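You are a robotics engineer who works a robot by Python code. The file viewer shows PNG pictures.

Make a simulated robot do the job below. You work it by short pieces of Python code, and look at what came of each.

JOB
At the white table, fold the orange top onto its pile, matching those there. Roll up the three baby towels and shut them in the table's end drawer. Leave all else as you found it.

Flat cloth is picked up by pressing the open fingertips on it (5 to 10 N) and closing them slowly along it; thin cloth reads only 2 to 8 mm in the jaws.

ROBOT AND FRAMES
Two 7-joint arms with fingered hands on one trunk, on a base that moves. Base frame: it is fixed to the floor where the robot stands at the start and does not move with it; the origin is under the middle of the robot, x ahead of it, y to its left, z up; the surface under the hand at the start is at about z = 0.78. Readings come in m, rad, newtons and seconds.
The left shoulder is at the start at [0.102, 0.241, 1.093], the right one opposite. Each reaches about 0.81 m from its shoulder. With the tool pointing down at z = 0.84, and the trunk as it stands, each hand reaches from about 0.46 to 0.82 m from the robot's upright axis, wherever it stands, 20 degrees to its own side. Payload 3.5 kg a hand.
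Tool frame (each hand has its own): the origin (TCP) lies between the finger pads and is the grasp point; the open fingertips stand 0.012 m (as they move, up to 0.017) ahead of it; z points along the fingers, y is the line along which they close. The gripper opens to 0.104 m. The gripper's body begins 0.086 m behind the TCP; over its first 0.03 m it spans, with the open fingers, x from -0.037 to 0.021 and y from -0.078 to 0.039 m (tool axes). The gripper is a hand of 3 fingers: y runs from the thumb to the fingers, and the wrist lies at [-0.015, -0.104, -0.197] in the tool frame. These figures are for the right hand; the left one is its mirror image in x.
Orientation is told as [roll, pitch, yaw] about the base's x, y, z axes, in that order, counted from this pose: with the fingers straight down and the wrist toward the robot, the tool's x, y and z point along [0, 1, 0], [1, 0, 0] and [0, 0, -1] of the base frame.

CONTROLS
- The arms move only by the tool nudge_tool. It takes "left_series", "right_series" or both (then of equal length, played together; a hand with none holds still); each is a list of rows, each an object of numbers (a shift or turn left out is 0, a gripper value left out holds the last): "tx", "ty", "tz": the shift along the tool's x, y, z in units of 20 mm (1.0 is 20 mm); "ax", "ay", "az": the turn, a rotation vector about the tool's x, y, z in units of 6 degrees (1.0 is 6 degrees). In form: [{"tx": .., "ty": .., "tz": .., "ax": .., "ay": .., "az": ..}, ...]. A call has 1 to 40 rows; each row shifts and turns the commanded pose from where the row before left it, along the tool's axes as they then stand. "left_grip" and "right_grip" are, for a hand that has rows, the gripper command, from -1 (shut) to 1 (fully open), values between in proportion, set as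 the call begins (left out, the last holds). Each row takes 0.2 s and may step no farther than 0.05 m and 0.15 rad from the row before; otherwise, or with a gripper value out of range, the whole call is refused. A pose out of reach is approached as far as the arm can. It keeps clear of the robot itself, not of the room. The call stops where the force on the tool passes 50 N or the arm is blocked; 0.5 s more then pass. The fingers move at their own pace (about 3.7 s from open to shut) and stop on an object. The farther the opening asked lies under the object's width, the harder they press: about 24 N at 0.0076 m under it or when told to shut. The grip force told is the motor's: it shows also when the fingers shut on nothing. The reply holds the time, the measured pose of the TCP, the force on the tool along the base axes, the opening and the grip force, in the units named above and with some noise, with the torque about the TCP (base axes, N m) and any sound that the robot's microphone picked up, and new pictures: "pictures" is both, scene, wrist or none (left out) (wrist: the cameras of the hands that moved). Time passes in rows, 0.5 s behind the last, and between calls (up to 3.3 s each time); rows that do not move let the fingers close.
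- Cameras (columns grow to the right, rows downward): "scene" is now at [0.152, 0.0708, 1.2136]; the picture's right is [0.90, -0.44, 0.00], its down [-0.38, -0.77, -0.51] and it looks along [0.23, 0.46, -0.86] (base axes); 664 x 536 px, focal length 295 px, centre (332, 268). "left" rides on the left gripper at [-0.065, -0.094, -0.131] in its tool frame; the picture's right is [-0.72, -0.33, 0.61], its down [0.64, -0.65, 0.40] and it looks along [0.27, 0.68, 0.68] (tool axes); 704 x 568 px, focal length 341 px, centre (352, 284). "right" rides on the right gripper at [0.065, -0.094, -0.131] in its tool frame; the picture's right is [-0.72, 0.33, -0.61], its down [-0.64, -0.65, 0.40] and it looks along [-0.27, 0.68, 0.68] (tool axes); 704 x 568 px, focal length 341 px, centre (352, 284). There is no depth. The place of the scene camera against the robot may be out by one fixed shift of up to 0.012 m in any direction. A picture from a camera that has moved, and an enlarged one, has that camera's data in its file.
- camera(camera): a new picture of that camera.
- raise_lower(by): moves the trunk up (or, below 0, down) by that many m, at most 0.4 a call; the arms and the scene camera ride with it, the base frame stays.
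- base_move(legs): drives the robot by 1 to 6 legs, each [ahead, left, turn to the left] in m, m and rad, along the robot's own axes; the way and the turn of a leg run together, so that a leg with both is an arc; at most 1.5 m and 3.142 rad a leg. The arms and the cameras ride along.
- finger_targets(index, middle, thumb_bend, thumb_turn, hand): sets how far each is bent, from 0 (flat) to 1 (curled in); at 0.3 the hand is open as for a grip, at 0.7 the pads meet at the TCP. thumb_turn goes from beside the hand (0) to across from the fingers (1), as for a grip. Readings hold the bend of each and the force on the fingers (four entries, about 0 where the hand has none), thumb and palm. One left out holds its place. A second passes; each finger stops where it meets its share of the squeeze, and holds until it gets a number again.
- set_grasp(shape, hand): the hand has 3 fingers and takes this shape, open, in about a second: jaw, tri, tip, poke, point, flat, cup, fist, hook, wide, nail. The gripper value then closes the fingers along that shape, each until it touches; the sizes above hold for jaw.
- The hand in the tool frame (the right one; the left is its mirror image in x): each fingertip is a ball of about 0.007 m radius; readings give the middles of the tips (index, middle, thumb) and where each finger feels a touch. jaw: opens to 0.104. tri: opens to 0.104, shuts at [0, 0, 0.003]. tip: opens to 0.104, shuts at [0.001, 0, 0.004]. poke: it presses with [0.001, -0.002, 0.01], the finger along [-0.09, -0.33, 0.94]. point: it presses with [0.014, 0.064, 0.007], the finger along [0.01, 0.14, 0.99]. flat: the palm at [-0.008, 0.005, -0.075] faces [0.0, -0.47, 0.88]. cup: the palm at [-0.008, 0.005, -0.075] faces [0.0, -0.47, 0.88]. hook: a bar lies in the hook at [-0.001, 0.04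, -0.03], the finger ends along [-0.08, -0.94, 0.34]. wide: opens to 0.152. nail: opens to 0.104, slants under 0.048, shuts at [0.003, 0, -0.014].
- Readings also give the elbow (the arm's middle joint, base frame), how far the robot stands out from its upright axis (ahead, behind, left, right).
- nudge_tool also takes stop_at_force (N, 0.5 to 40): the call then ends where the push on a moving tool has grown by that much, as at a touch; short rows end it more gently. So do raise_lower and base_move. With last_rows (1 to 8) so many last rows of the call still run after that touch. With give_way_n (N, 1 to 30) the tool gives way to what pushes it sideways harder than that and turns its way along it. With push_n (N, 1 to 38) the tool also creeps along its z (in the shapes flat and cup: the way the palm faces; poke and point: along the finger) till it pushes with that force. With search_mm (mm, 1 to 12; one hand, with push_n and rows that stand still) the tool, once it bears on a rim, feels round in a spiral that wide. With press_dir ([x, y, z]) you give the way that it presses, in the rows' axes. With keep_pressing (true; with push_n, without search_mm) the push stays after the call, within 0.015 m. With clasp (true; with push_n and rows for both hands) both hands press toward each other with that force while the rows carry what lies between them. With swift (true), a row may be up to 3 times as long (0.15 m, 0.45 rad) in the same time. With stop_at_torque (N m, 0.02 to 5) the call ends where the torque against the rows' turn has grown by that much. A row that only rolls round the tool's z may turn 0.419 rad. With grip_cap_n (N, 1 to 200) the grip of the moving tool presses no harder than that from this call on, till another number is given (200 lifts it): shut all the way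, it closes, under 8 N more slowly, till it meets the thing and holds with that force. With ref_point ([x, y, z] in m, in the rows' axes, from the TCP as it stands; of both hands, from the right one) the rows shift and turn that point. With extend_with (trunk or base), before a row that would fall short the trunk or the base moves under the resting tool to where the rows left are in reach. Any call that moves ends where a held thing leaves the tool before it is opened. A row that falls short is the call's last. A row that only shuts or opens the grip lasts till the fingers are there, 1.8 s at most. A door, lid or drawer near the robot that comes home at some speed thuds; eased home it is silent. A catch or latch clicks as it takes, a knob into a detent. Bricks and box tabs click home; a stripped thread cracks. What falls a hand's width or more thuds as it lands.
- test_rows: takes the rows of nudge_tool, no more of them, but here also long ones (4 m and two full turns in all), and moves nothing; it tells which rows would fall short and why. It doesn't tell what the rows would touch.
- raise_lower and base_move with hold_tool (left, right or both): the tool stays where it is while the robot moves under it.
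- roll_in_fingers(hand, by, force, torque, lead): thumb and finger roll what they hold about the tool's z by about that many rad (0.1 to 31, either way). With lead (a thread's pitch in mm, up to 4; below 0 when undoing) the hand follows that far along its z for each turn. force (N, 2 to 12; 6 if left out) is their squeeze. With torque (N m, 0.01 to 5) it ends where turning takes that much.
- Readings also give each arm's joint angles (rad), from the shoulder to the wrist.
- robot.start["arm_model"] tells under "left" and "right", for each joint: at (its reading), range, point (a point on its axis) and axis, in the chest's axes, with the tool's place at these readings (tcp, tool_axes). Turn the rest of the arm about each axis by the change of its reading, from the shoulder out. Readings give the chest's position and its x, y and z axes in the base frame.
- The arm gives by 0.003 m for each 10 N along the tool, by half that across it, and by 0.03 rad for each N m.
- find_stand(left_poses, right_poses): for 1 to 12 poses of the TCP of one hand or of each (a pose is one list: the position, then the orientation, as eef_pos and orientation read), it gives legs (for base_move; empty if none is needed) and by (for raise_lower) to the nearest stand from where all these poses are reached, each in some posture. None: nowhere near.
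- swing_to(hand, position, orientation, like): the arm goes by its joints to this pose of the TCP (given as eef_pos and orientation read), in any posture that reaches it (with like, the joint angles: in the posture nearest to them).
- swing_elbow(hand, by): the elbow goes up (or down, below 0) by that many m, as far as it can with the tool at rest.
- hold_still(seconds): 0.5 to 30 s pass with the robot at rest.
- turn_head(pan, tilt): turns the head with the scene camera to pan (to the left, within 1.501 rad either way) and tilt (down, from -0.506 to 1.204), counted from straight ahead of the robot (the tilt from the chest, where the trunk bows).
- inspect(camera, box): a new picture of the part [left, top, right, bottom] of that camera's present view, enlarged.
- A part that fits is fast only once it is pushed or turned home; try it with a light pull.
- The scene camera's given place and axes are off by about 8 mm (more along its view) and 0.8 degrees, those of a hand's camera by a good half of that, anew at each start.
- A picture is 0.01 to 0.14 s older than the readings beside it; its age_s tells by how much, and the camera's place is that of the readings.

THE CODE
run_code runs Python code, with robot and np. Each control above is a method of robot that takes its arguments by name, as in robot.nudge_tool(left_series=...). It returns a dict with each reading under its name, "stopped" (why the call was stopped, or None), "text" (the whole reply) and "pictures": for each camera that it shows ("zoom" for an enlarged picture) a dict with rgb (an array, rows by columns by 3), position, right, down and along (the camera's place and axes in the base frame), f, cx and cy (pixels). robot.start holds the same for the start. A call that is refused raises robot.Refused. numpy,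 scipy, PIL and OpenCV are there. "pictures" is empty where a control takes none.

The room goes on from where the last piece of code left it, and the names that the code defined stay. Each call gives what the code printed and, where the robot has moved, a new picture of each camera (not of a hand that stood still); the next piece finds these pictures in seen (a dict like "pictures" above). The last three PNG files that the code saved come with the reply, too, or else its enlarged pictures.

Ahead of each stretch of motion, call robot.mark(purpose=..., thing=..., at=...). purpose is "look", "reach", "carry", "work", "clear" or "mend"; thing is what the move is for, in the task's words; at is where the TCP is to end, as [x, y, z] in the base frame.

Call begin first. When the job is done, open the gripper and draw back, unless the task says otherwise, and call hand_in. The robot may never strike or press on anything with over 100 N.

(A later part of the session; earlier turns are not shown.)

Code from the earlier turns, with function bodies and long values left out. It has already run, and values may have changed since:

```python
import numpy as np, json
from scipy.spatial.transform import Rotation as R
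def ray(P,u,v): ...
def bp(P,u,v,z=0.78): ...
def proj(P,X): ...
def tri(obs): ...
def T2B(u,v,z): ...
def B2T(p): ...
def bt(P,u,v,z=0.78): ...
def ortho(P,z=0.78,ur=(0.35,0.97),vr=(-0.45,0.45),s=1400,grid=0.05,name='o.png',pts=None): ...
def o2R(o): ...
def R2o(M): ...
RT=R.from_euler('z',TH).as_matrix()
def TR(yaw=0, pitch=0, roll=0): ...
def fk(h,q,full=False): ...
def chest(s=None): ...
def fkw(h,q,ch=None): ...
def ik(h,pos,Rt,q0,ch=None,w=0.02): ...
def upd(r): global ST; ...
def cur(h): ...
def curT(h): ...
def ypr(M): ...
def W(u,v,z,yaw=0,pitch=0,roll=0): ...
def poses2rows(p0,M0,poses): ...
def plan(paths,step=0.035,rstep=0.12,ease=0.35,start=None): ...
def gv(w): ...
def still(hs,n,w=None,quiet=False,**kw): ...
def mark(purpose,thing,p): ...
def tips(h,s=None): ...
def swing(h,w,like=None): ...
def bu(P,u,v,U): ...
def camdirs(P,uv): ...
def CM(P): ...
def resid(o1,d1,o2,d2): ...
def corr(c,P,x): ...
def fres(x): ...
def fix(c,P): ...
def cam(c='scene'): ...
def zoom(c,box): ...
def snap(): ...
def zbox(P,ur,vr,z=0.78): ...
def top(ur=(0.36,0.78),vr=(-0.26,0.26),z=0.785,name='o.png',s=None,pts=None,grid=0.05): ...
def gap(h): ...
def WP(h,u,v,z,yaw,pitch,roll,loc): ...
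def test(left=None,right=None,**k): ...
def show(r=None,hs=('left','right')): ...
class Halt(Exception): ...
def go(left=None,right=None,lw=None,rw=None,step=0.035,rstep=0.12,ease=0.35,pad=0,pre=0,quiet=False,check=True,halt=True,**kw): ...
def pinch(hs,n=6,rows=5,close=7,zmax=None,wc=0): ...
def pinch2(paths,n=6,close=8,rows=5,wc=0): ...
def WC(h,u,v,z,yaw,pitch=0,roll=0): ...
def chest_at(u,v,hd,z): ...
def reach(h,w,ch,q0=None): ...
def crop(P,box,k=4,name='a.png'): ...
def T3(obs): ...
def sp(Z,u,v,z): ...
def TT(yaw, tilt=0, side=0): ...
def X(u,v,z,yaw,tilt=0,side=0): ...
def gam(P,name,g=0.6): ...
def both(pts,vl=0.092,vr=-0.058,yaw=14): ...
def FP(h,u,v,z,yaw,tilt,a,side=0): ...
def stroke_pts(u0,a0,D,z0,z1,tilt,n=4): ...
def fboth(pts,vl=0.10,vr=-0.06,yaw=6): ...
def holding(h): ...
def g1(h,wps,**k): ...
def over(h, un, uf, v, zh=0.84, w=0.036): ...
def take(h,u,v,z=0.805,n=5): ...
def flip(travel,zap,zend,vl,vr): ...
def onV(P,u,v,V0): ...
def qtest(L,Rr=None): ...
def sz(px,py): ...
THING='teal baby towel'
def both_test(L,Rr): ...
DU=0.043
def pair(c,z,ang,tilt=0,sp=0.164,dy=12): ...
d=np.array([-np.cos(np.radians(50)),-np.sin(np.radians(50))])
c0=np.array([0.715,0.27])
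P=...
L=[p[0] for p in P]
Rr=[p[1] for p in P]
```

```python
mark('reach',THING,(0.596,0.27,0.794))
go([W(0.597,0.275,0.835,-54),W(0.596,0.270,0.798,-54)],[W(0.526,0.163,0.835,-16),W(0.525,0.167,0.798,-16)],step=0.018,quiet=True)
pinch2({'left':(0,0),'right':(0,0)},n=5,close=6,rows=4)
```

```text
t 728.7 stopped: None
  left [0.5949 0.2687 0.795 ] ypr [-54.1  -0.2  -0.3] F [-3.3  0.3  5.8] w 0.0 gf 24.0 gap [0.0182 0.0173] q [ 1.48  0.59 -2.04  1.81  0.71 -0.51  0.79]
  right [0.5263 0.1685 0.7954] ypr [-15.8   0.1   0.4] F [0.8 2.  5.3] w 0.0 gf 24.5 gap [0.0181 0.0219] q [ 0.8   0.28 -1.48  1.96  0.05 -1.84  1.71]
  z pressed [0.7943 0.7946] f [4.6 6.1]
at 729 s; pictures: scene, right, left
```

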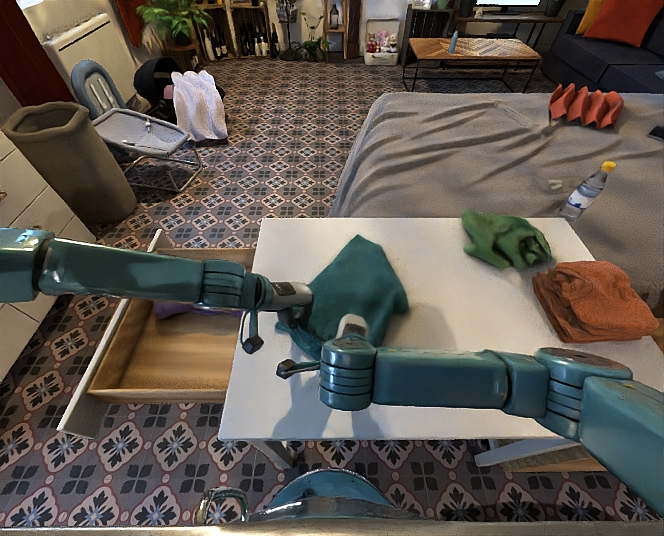

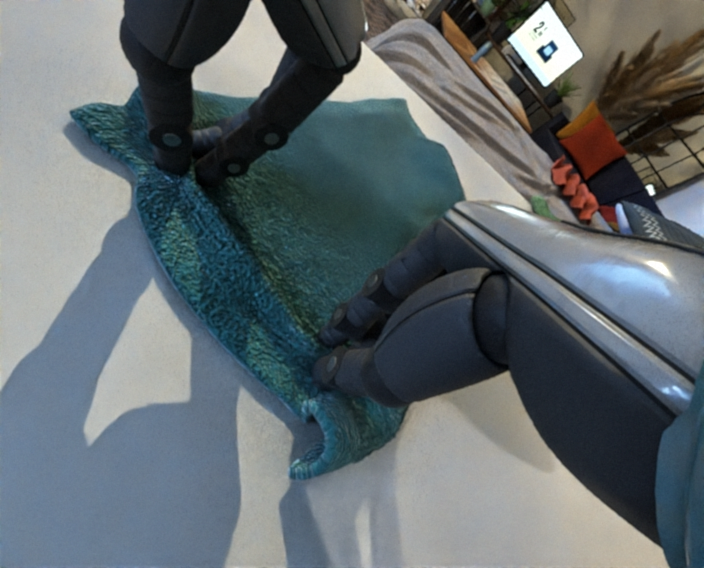

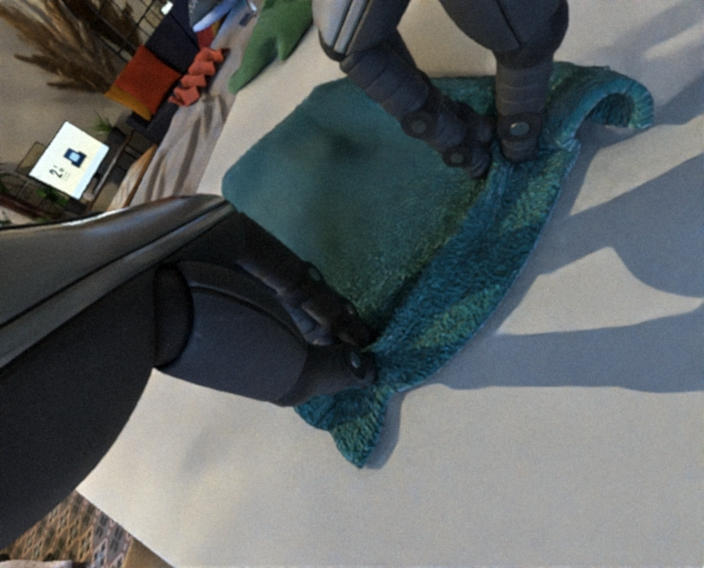

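```python
def pair(c,z,ang,tilt=0,sp=0.121,dy=19):
    a=np.radians(ang);e=np.array([-np.sin(a),np.cos(a)])*sp/2
    Rz=RT@R.from_euler('z',a).as_matrix()@RT.T
    return (T2B(c[0]+e[0],c[1]+e[1],z),Rz@TT(-dy,tilt)),(T2B(c[0]-e[0],c[1]-e[1],z),Rz@TT(dy,tilt))
P=[pair((0.565,0.215),0.86,-34,0),pair((0.60,0.20),1.04,-22,-4),pair((0.57,0.205),1.15,-8,-9),pair((0.49,0.21),1.142,0,-13)]
L=[p[0] for p in P];Rr=[p[1] for p in P]
if test(L,Rr):
    mark('work',THING,B2T(L[-1][0]))
    go(L,Rr,step=0.026)
    Z=zoom('scene',(185,200,485,440));gam(Z,'a.png',0.6)
```

```text
15 rows: every row is in reach
t 733.1 stopped: None
  left [0.4895 0.2714 1.1397] ypr [-19.7 -12.1  -4. ] F [-0.5  0.2 -0.1] w 0.0 gf 23.5 gap [0.0157 0.0167] q [ 2.42  0.63 -1.72  2.27  1.79 -1.24  1.33]
  right [0.4901 0.1504 1.139 ] ypr [ 19.4 -12.4   4.2] F [ 0.5  1.  -1.1] w 0.0 gf 24.1 gap [0.0167 0.0224] q [ 1.86  0.49 -1.16  2.23  1.57 -1.74  1.43]
at 734 s; pictures: scene, right, left, a.png
```

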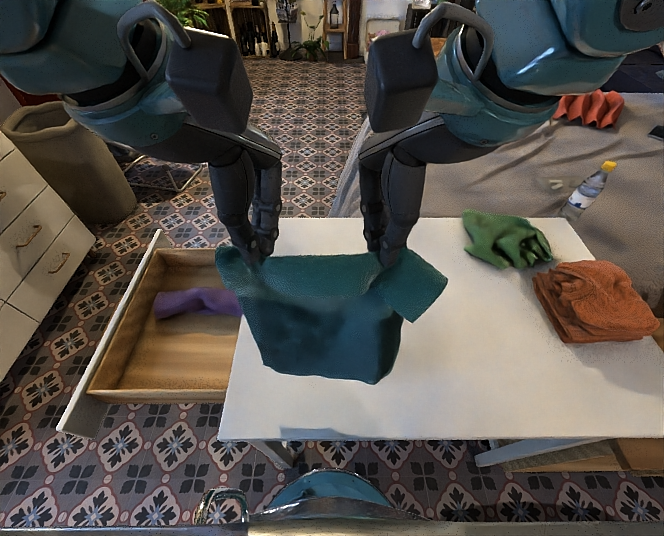

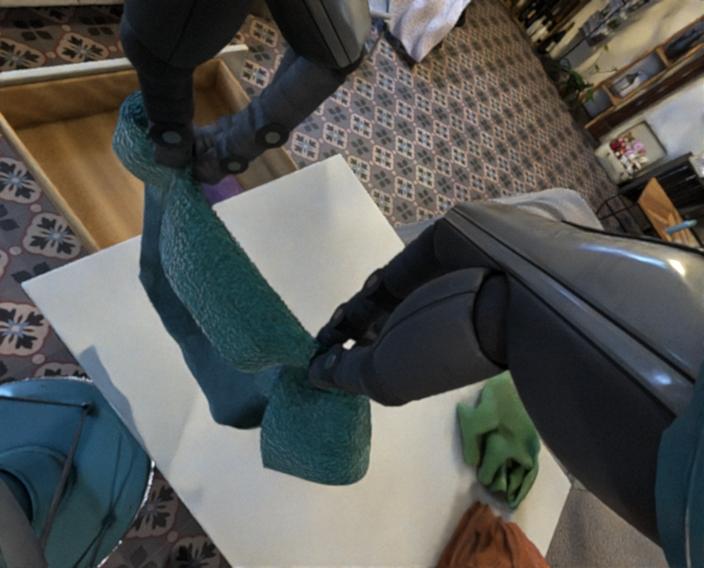

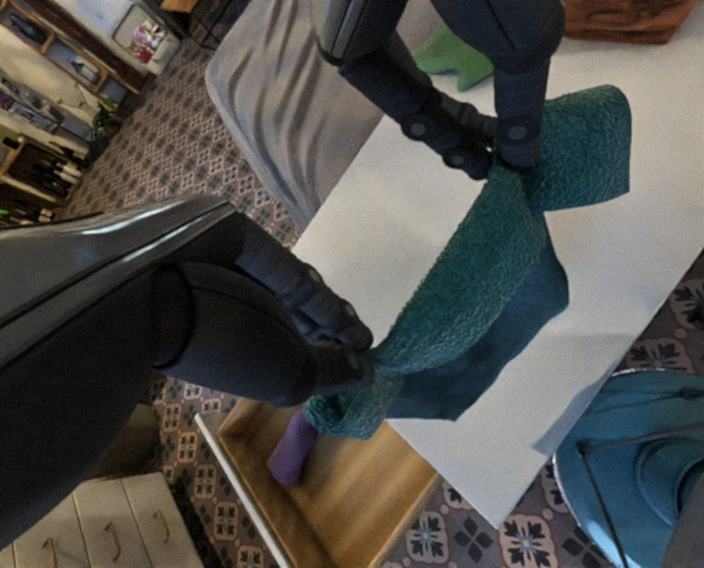

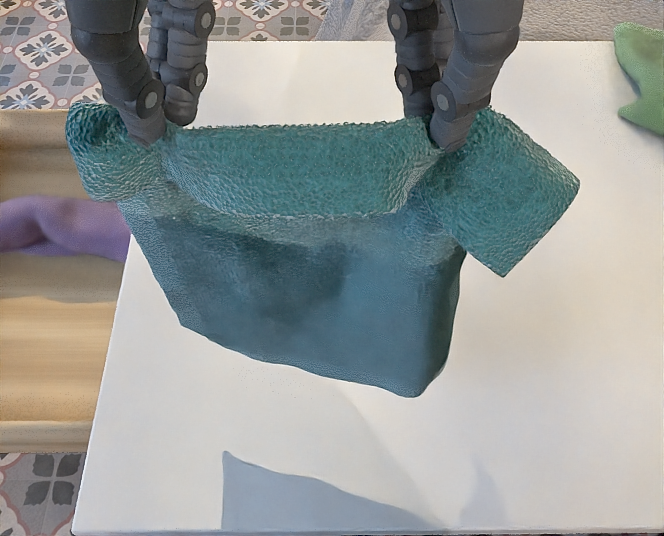

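```python
P=[pair((u+DU,0.21),z,0,t,dy=17) for u,z,t in [(0.452,1.108,-12),(0.50,1.072,-9),(0.585,1.005,2),(0.70,0.895,20),(0.778,0.834,35)]]
L=[p[0] for p in P];Rr=[p[1] for p in P]
mark('work',THING,B2T(L[-1][0]))
go(L,Rr,step=0.022)
Z=top((0.46,0.92),(-0.02,0.42),0.79)
```

```text
t 740.3 stopped: None
  left [0.8199 0.2714 0.8324] ypr [-20.3  33.   11.6] F [-1.2 -1.3  0. ] w 0.0 gf 23.5 gap [0.0157 0.0152] q [ 1.41  0.26 -2.08  1.23 -0.22 -0.83  1.96]
  right [0.8202 0.1486 0.8337] ypr [ 20.4  33.1 -11.4] F [ 0.7  1.5 -0.4] w 0.0 gf 23.5 gap [0.0155 0.0201] q [ 1.17  0.28 -1.64  1.19 -0.32 -0.76  1.6 ]
at 740 s; pictures: scene, right, left, o.png
```

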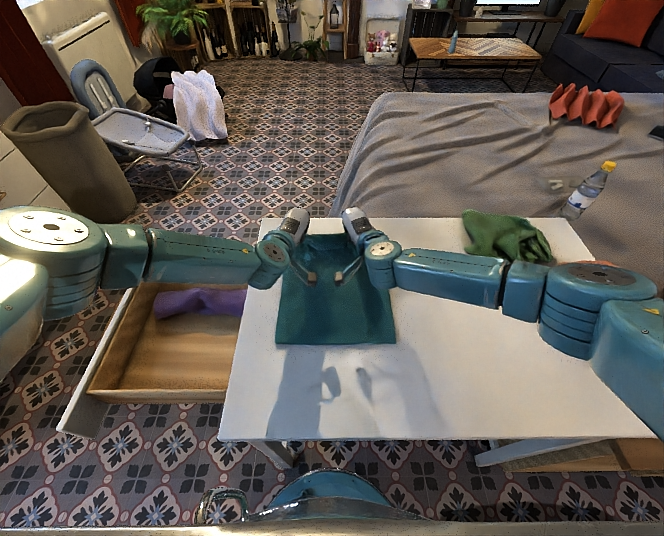

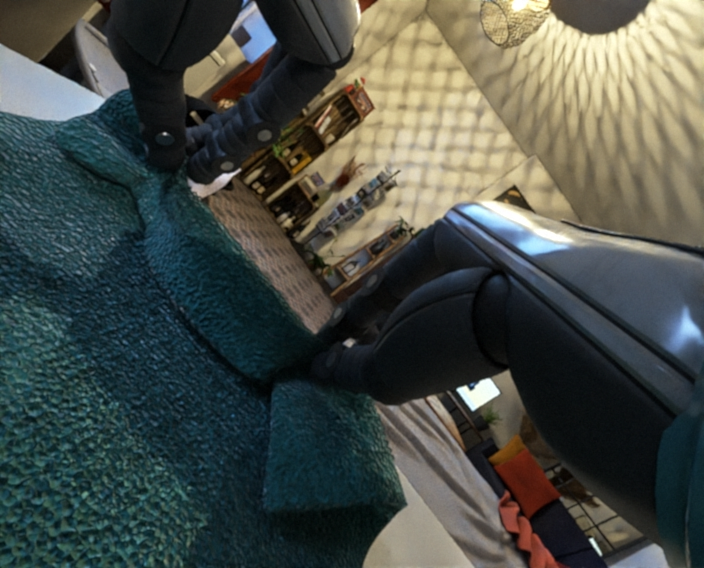

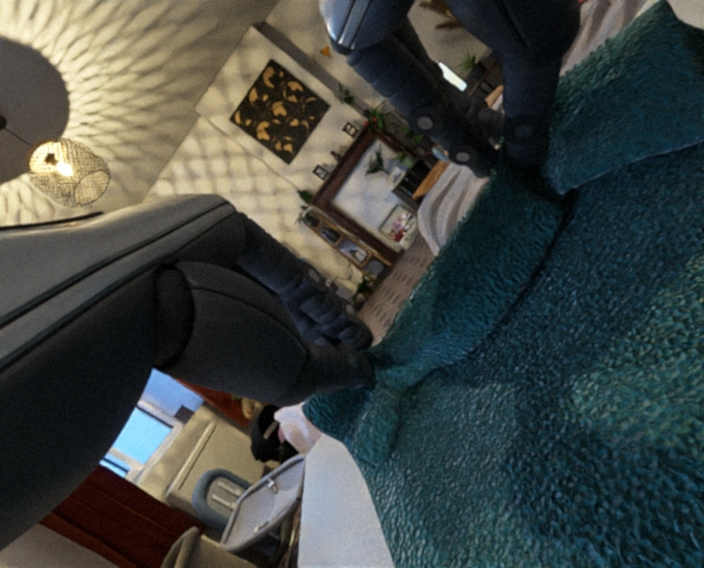

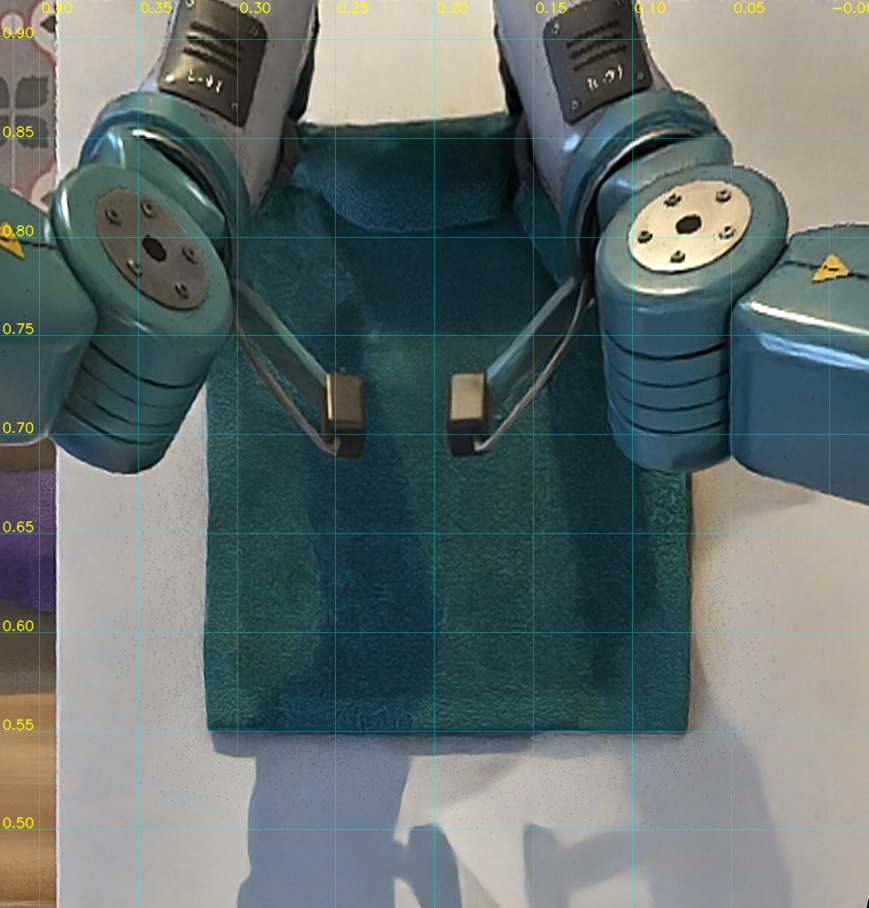

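```python
L=[X(0.812,0.271,0.834,-18,39),X(0.792,0.271,0.830,-18,40),X(0.771,0.271,0.821,-18,40)]
Rr=[X(0.812,0.15,0.84,26,38,-7),X(0.792,0.15,0.838,28,39,-10),X(0.771,0.15,0.827,28,39,-10)]
if test(L,Rr):
    mark('work',THING,B2T(L[-1][0]));go(L,Rr,step=0.011,rstep=0.08)
```

```text
4 rows: every row is in reach
t 742.6 stopped: None
  left [0.7714 0.271  0.8213] ypr [-22.5  37.8  14.1] F [-0.9 -1.6 -0.1] w 0.0 gf 24.3 gap [0.0157 0.0152] q [ 1.36  0.32 -2.13  1.41 -0.39 -1.05  2.02]
  right [0.7711 0.1497 0.8267] ypr [ 39.   27.9 -30.2] F [ 1.9  2.1 -0.9] w 0.0 gf 24.1 gap [0.0171 0.0201] q [ 1.2   0.35 -1.79  1.42 -0.34 -0.9   1.37]
at 743 s; pictures: scene, right, left
```

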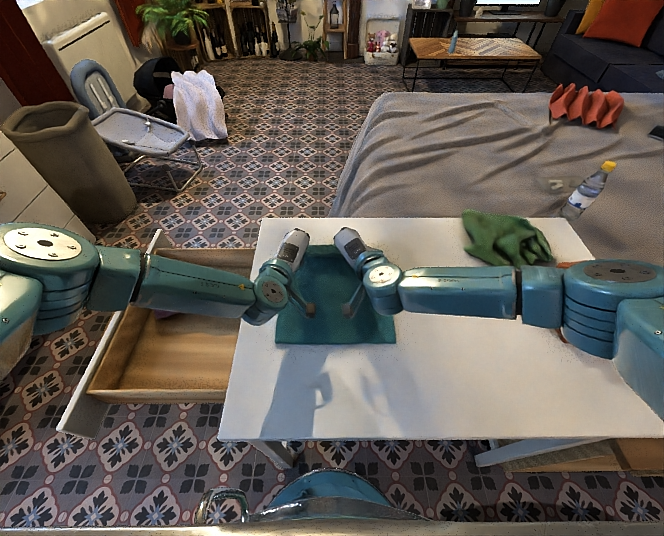

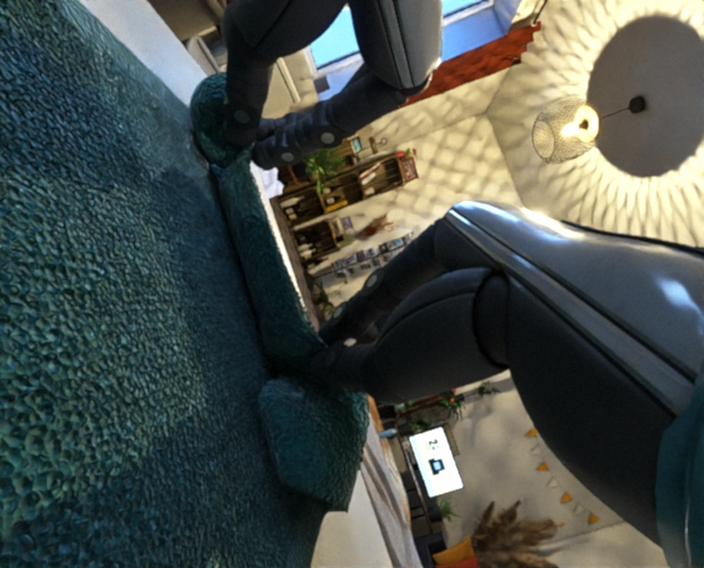

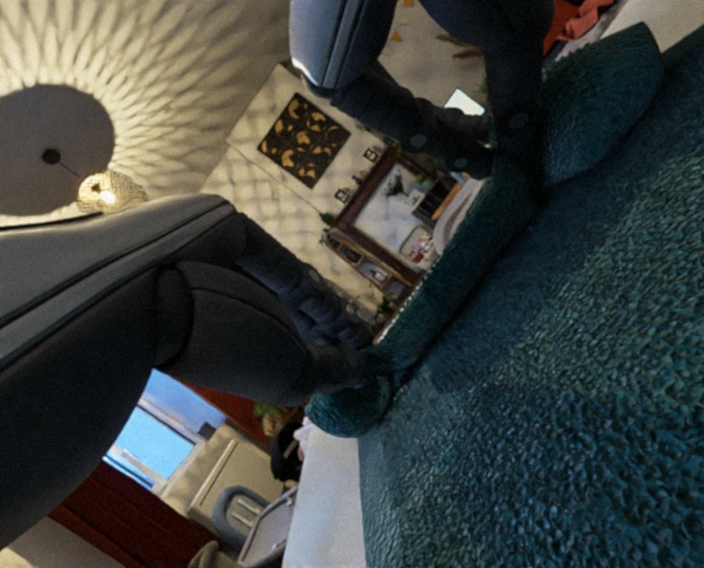

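```python
mark('work',THING,(0.754,0.271,0.807))
go([X(0.762,0.271,0.815,-18,40),X(0.754,0.271,0.807,-18,40)],[X(0.762,0.15,0.818,25,40,-7),X(0.754,0.15,0.808,20,40,-3)],step=0.011,rstep=0.08,quiet=True)
mark('reach',THING,(0.792,0.124,0.826))
still(['right'],4,w=0.032,quiet=True)
go(None,[X(0.749,0.147,0.826,19,35),X(0.768,0.133,0.84,16,14),X(0.792,0.124,0.83,14,-10)],step=0.02,halt=False)
Z=top((0.66,0.86),(0.02,0.37),0.80)
```

```text
t 747.9 stopped: None
  right [0.7909 0.1236 0.8288] ypr [ 14.3 -10.1   2.5] F [ 0.   0.  -0.6] w 0.0337 gf 0.1 gap [0.047  0.0486] q [ 1.41  0.16 -1.63  0.8   1.23 -0.86  0.53]
at 748 s; pictures: scene, right, left, o.png
```

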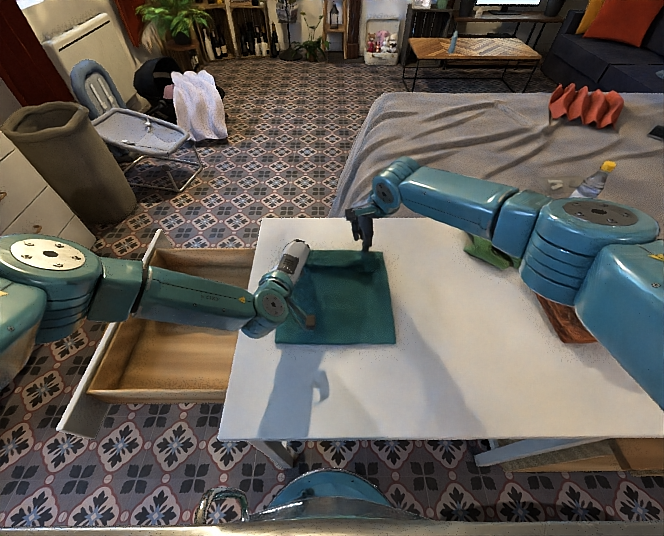

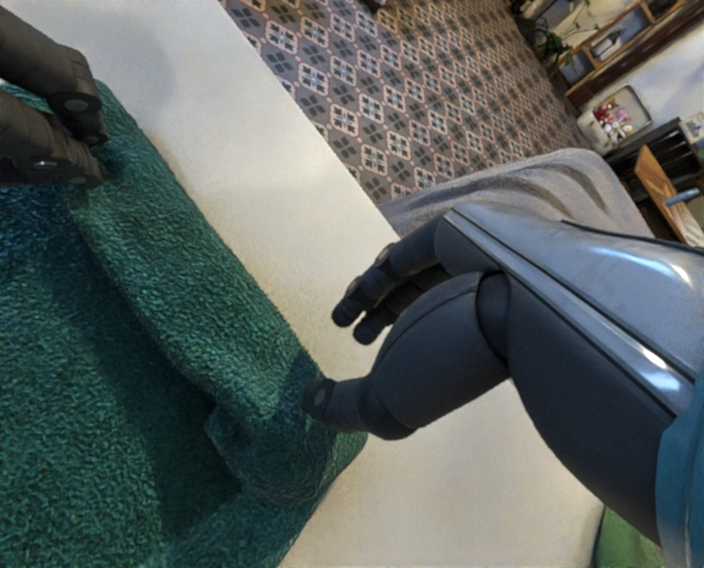

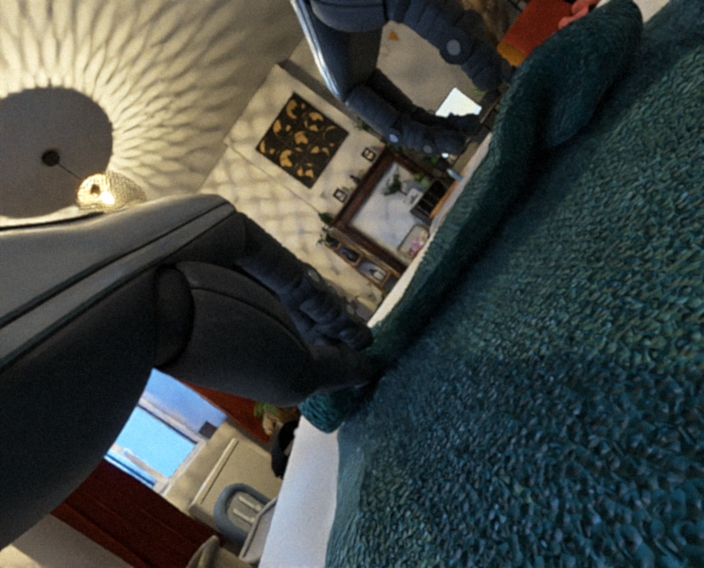

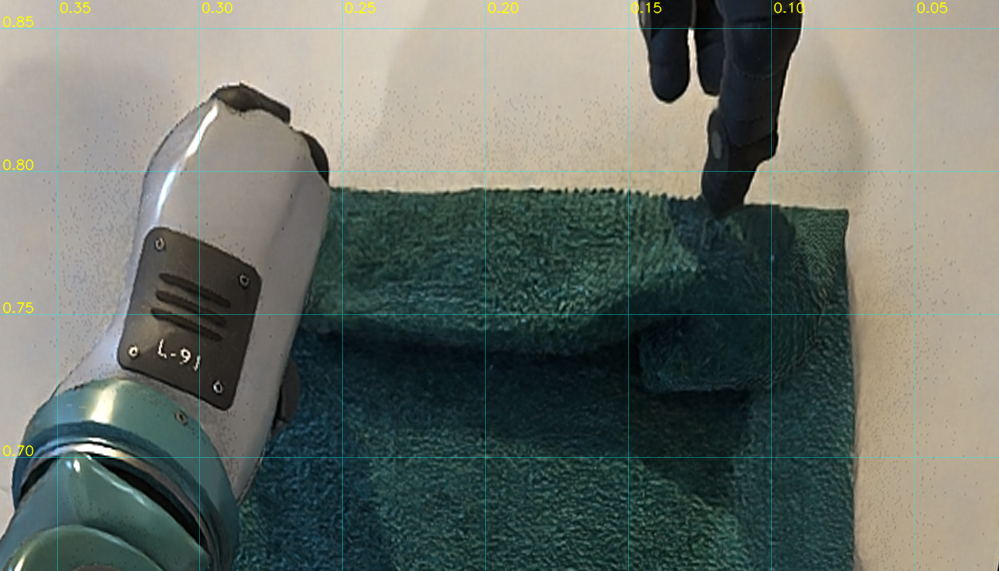

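```python
take('right',0.786,0.128,z=0.804)
mark('reach',THING,(0.79,0.265,0.826))
still(['left'],4,w=0.032,quiet=True)
go([X(0.749,0.27,0.826,-17,35),X(0.768,0.267,0.838,-15,14),X(0.79,0.265,0.828,-14,-10)],None,step=0.02,halt=False,quiet=True)
ortho(zoom('scene',zbox(cam('scene'),(0.66,0.86),(0.02,0.37),0.80)),z=0.80,ur=(0.66,0.86),vr=(0.02,0.37),s=2800,name='a.png')
take('left',0.789,0.265,z=0.803)
u1=flip(0.079,0.830,0.811,0.263,0.128)
Z=top((0.62,0.82),(0.02,0.37),0.80)
```

```text
t 754.8 stopped: None
  right [0.7831 0.1283 0.7942] ypr [14.2 -9.5  2.3] F [ 1.8 -0.1  4.7] w 0.0 gf 24.1 gap [0.0161 0.0202] q [ 1.34  0.13 -1.63  0.76  1.18 -0.8   0.56]
  z pressed [0.7954] f [6.4]
t 766.0 stopped: None
  left [0.7855 0.2644 0.7953] ypr [-14.5  -9.5  -2.3] F [1.5 0.2 4.8] w 0.0 gf 23.5 gap [0.017  0.0208] q [ 1.46  0.08 -1.97  0.73  1.48 -0.68  0.58]
  z pressed [0.7953] f [3.4]
t 768.9 stopped: None
  left [0.7035 0.2638 0.8088] ypr [-17.6  38.6  11.3] F [-0.  -0.1  0.9] w 0.0 gf 24.2 gap [0.0161 0.0175] q [ 1.23  0.37 -2.07  1.61 -0.45 -1.29  1.96]
  right [0.7048 0.1281 0.8088] ypr [ 17.3  38.5 -11. ] F [ 1.3 -0.   1.2] w 0.0 gf 24.2 gap [0.0163 0.0181] q [ 0.98  0.47 -1.72  1.62 -0.61 -1.14  1.73]
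at 769 s; pictures: scene, right, left, a.png, o.png
```

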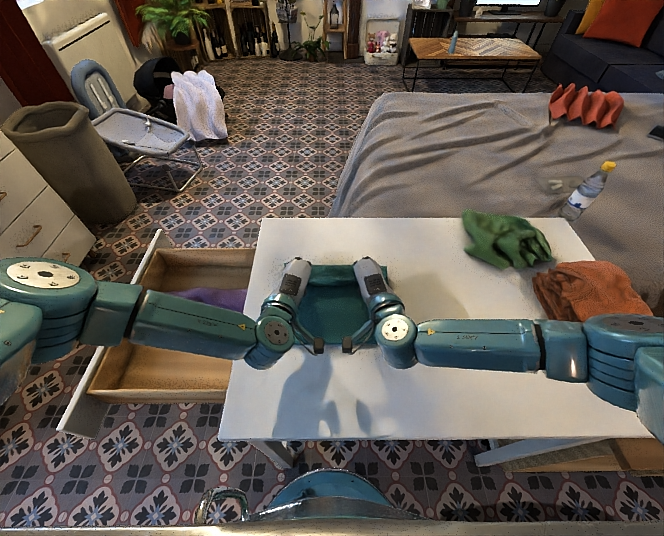

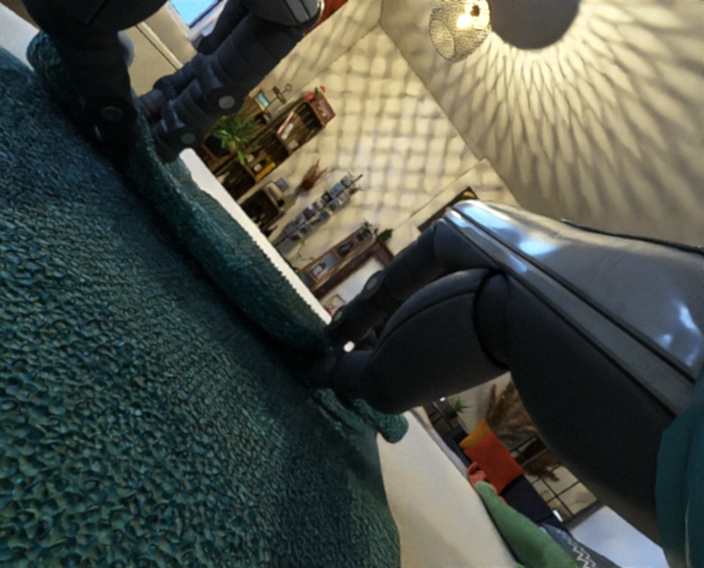

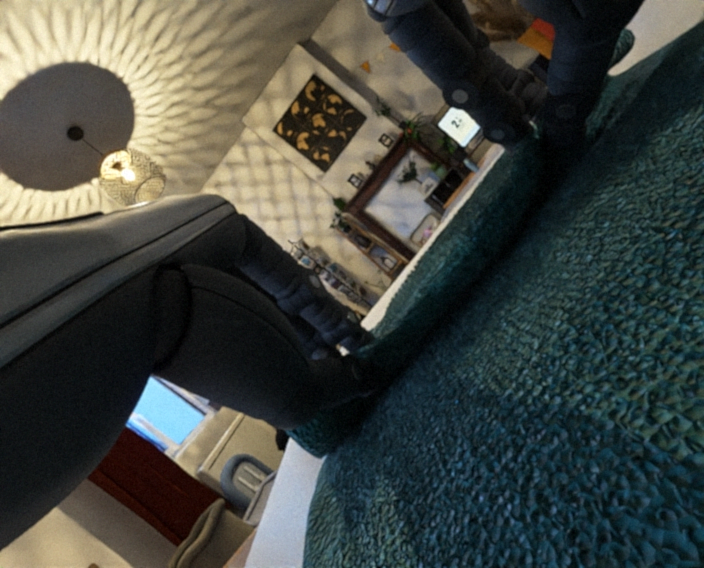

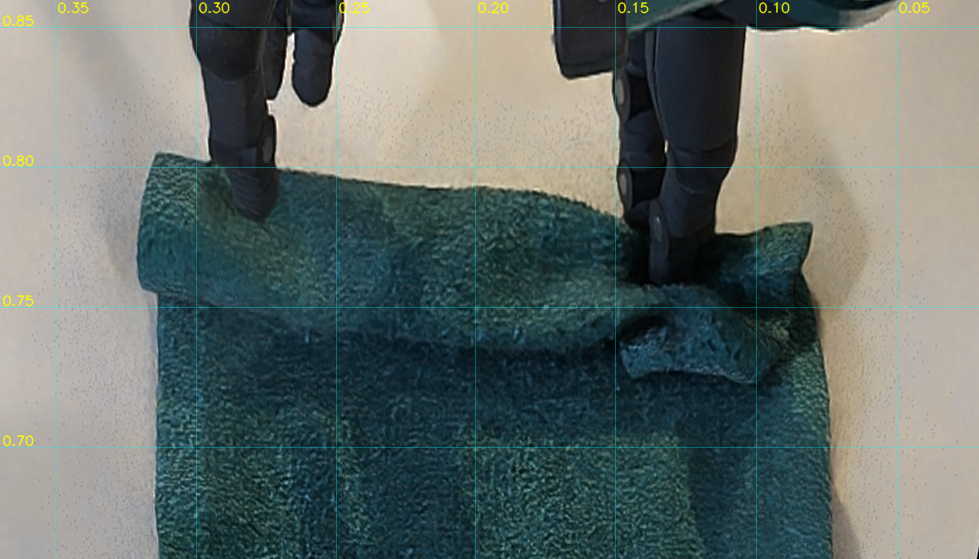

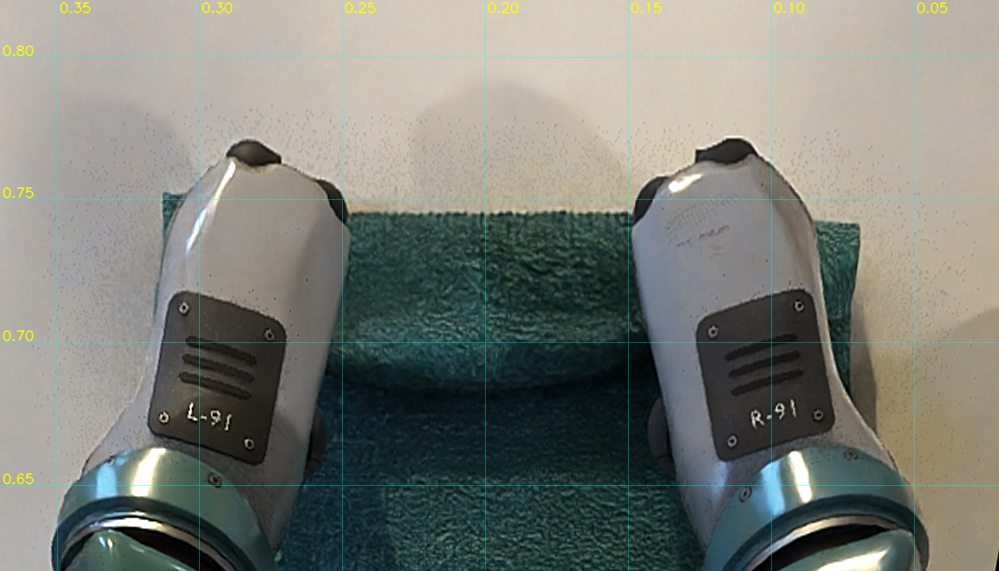

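```python
over('right',0.705,0.739,0.126,zh=0.84,w=0.035)
Z=top((0.60,0.80),(0.02,0.37),0.80)
```

```text
t 772.9 stopped: None
  right [0.7387 0.1263 0.8336] ypr [14.6 -9.9  2.4] F [ 0.6  0.5 -0.7] w 0.0364 gf 0.1 gap [0.051 0.051] q [ 1.38  0.34 -1.61  1.23  1.01 -0.96  0.82]
at 773 s; pictures: scene, right, o.png
```

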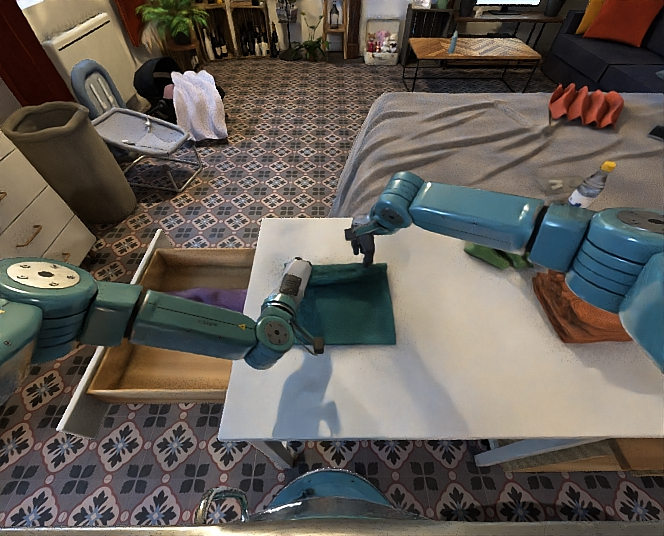

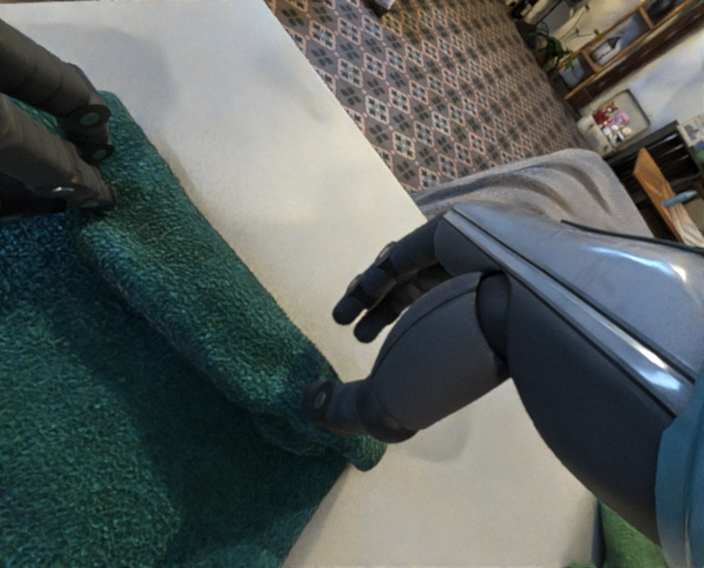

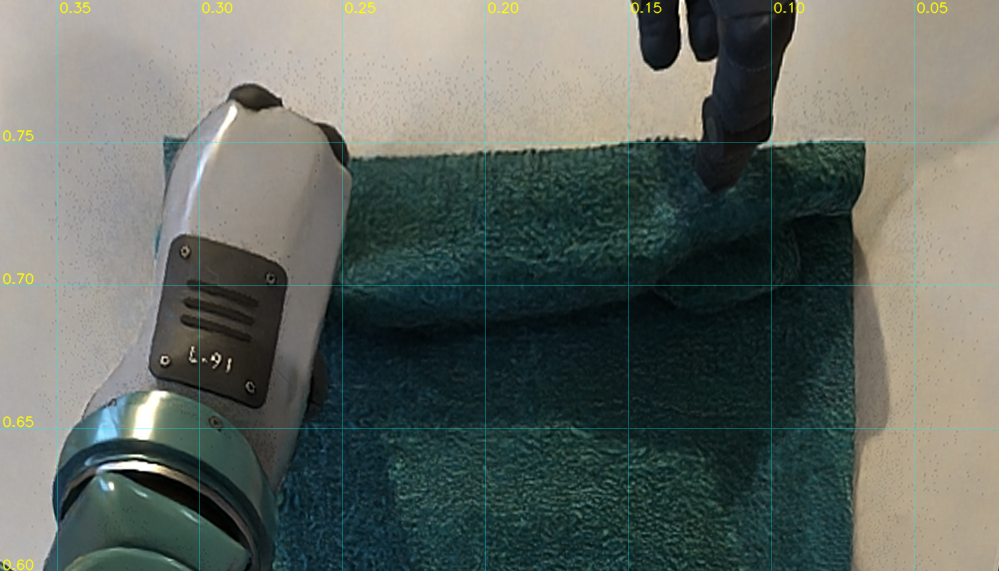

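```python
take('right',0.742,0.127,z=0.805)
over('left',0.705,0.741,0.263,zh=0.84,w=0.035)
take('left',0.741,0.263,z=0.805)
u1=flip(0.082,0.834,0.814,0.262,0.128)
over('right',u1,0.696,0.127,zh=0.845,w=0.036)
Z=top((0.53,0.76),(0.02,0.37),0.80)
```

```text
t 780.2 stopped: None
  right [0.7387 0.1269 0.7996] ypr [14.  -9.3  2.3] F [ 1.6 -0.4  6.2] w 0.0 gf 24.2 gap [0.0177 0.0225] q [ 1.32  0.3  -1.61  1.16  0.96 -0.9   0.83]
  z pressed [0.8001] f [4.6]
t 784.2 stopped: None
  left [0.7416 0.2632 0.8338] ypr [-14.3  -9.8  -2.2] F [-0.4  0.4 -0.3] w 0.035 gf 0.0 gap [0.0515 0.052 ] q [ 1.58  0.26 -1.97  1.2   1.23 -0.78  0.95]
t 791.9 stopped: None
  left [0.7367 0.2627 0.7979] ypr [-13.9  -9.6  -2.7] F [1.  1.6 5.3] w 0.0 gf 23.6 gap [0.0166 0.0186] q [ 1.5   0.24 -1.97  1.14  1.16 -0.73  0.98]
  z pressed [0.7974] f [3.5]
t 794.9 stopped: None
  left [0.6552 0.2617 0.8116] ypr [-18.   38.5  11.2] F [-0.6 -0.1 -0.2] w 0.0 gf 23.9 gap [0.0148 0.017 ] q [ 1.2   0.4  -2.1   1.77 -0.49 -1.43  1.92]
  right [0.6544 0.1272 0.8111] ypr [ 17.8  38.5 -11.4] F [ 1.5  0.3 -0.1] w 0.0 gf 24.1 gap [0.0171 0.0208] q [ 0.91  0.52 -1.73  1.79 -0.67 -1.26  1.68]
t 799.0 stopped: None
  right [0.6963 0.1272 0.8394] ypr [14.4 -9.8  2.3] F [ 0.   0.  -0.4] w 0.036 gf 0.0 gap [0.0518 0.0524] q [ 1.3   0.43 -1.51  1.49  0.87 -1.1   0.94]
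at 799 s; pictures: scene, right, left, o.png
```

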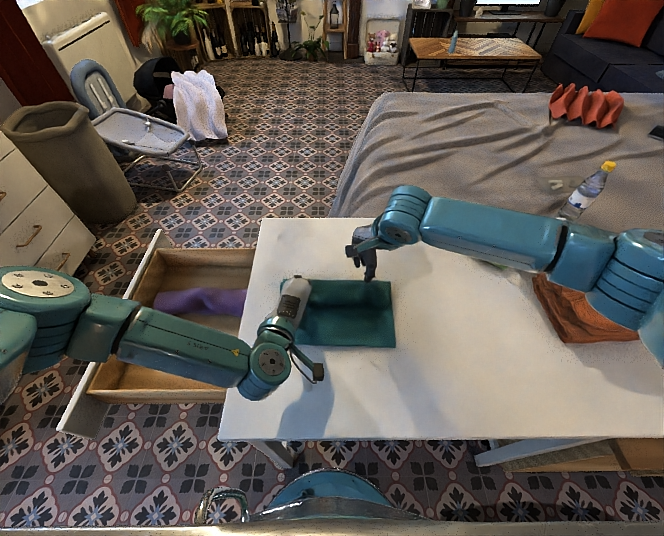

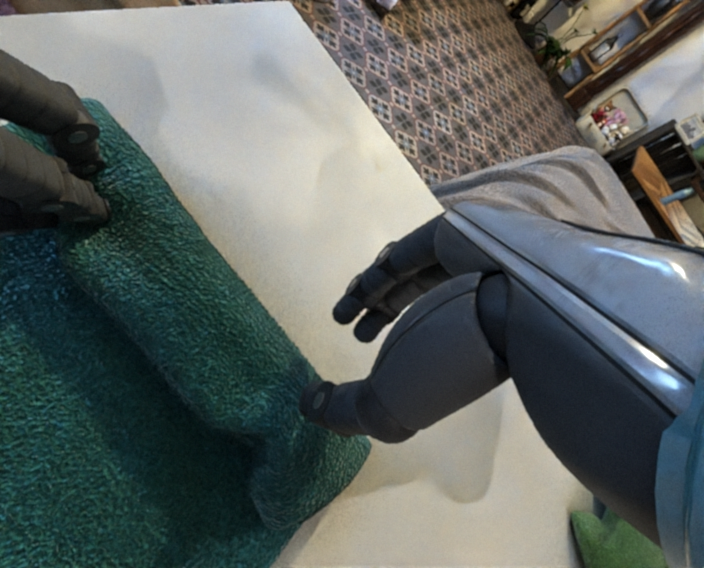

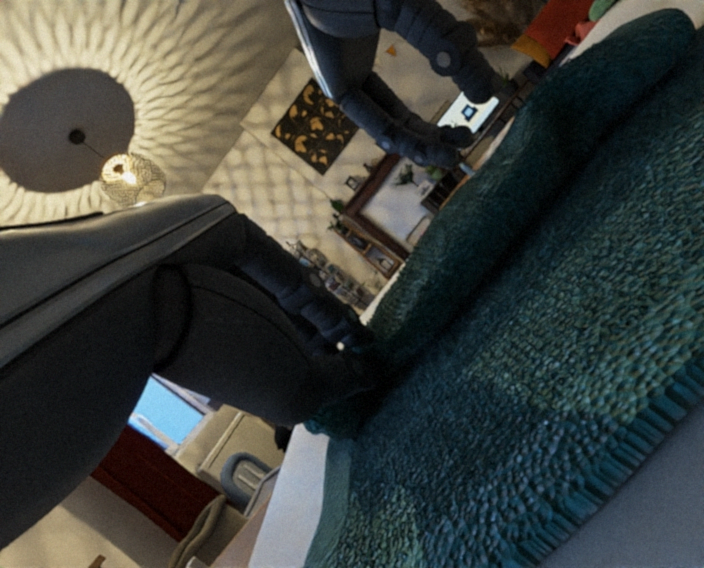

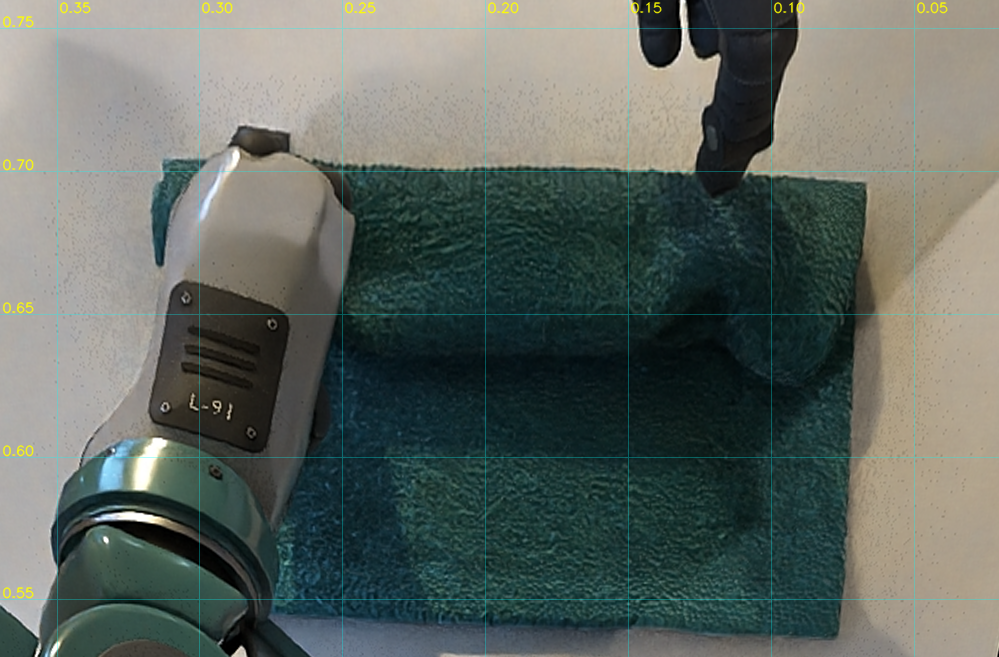

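```python
take('right',0.691,0.129,z=0.808)
over('left',0.655,0.695,0.263,zh=0.846,w=0.036)
take('left',0.695,0.263,z=0.808)
u1=flip(0.086,0.838,0.816,0.262,0.13)
over('right',u1,0.645,0.13,zh=0.85,w=0.038)
Z=top((0.50,0.72),(0.02,0.37),0.80)
```

```text
t 805.8 stopped: None
  right [0.687  0.1295 0.8021] ypr [14.5 -9.6  2.9] F [1.2 0.1 5.3] w 0.0 gf 23.8 gap [0.0163 0.0196] q [ 1.24  0.42 -1.55  1.45  0.81 -1.02  0.98]
  z pressed [0.801] f [4.4]
t 809.8 stopped: None
  left [0.6945 0.2627 0.8403] ypr [-14.2  -9.5  -2.1] F [-0.2  0.5  0. ] w 0.0374 gf 0.0 gap [0.0522 0.053 ] q [ 1.55  0.38 -1.88  1.49  1.01 -0.92  1.15]
t 817.6 stopped: None
  left [0.6908 0.2632 0.7974] ypr [-14.1  -9.7  -2.4] F [ 0.8 -0.   5.7] w 0.0 gf 23.5 gap [0.0237 0.0254] q [ 1.47  0.35 -1.92  1.41  0.95 -0.84  1.17]
  z pressed [0.7957] f [4.3]
t 820.7 stopped: None
  left [0.6016 0.2622 0.8135] ypr [-17.8  38.5  11.3] F [-0.4 -0.1  0.5] w 0.0 gf 24.0 gap [0.0217 0.0232] q [ 1.12  0.42 -2.11  1.91 -0.57 -1.58  1.86]
  right [0.6022 0.1298 0.814 ] ypr [ 17.7  38.8 -11.5] F [1.2 0.1 0.7] w 0.0 gf 24.1 gap [0.0156 0.0191] q [ 0.83  0.55 -1.76  1.92 -0.75 -1.39  1.64]
t 824.8 stopped: None
  right [0.6452 0.1307 0.844 ] ypr [14.3 -9.7  2.5] F [ 0.1  0.5 -0.6] w 0.0374 gf 0.0 gap [0.0542 0.055 ] q [ 1.2   0.5  -1.44  1.74  0.74 -1.24  1.05]
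at 825 s; pictures: scene, right, left, o.png
```

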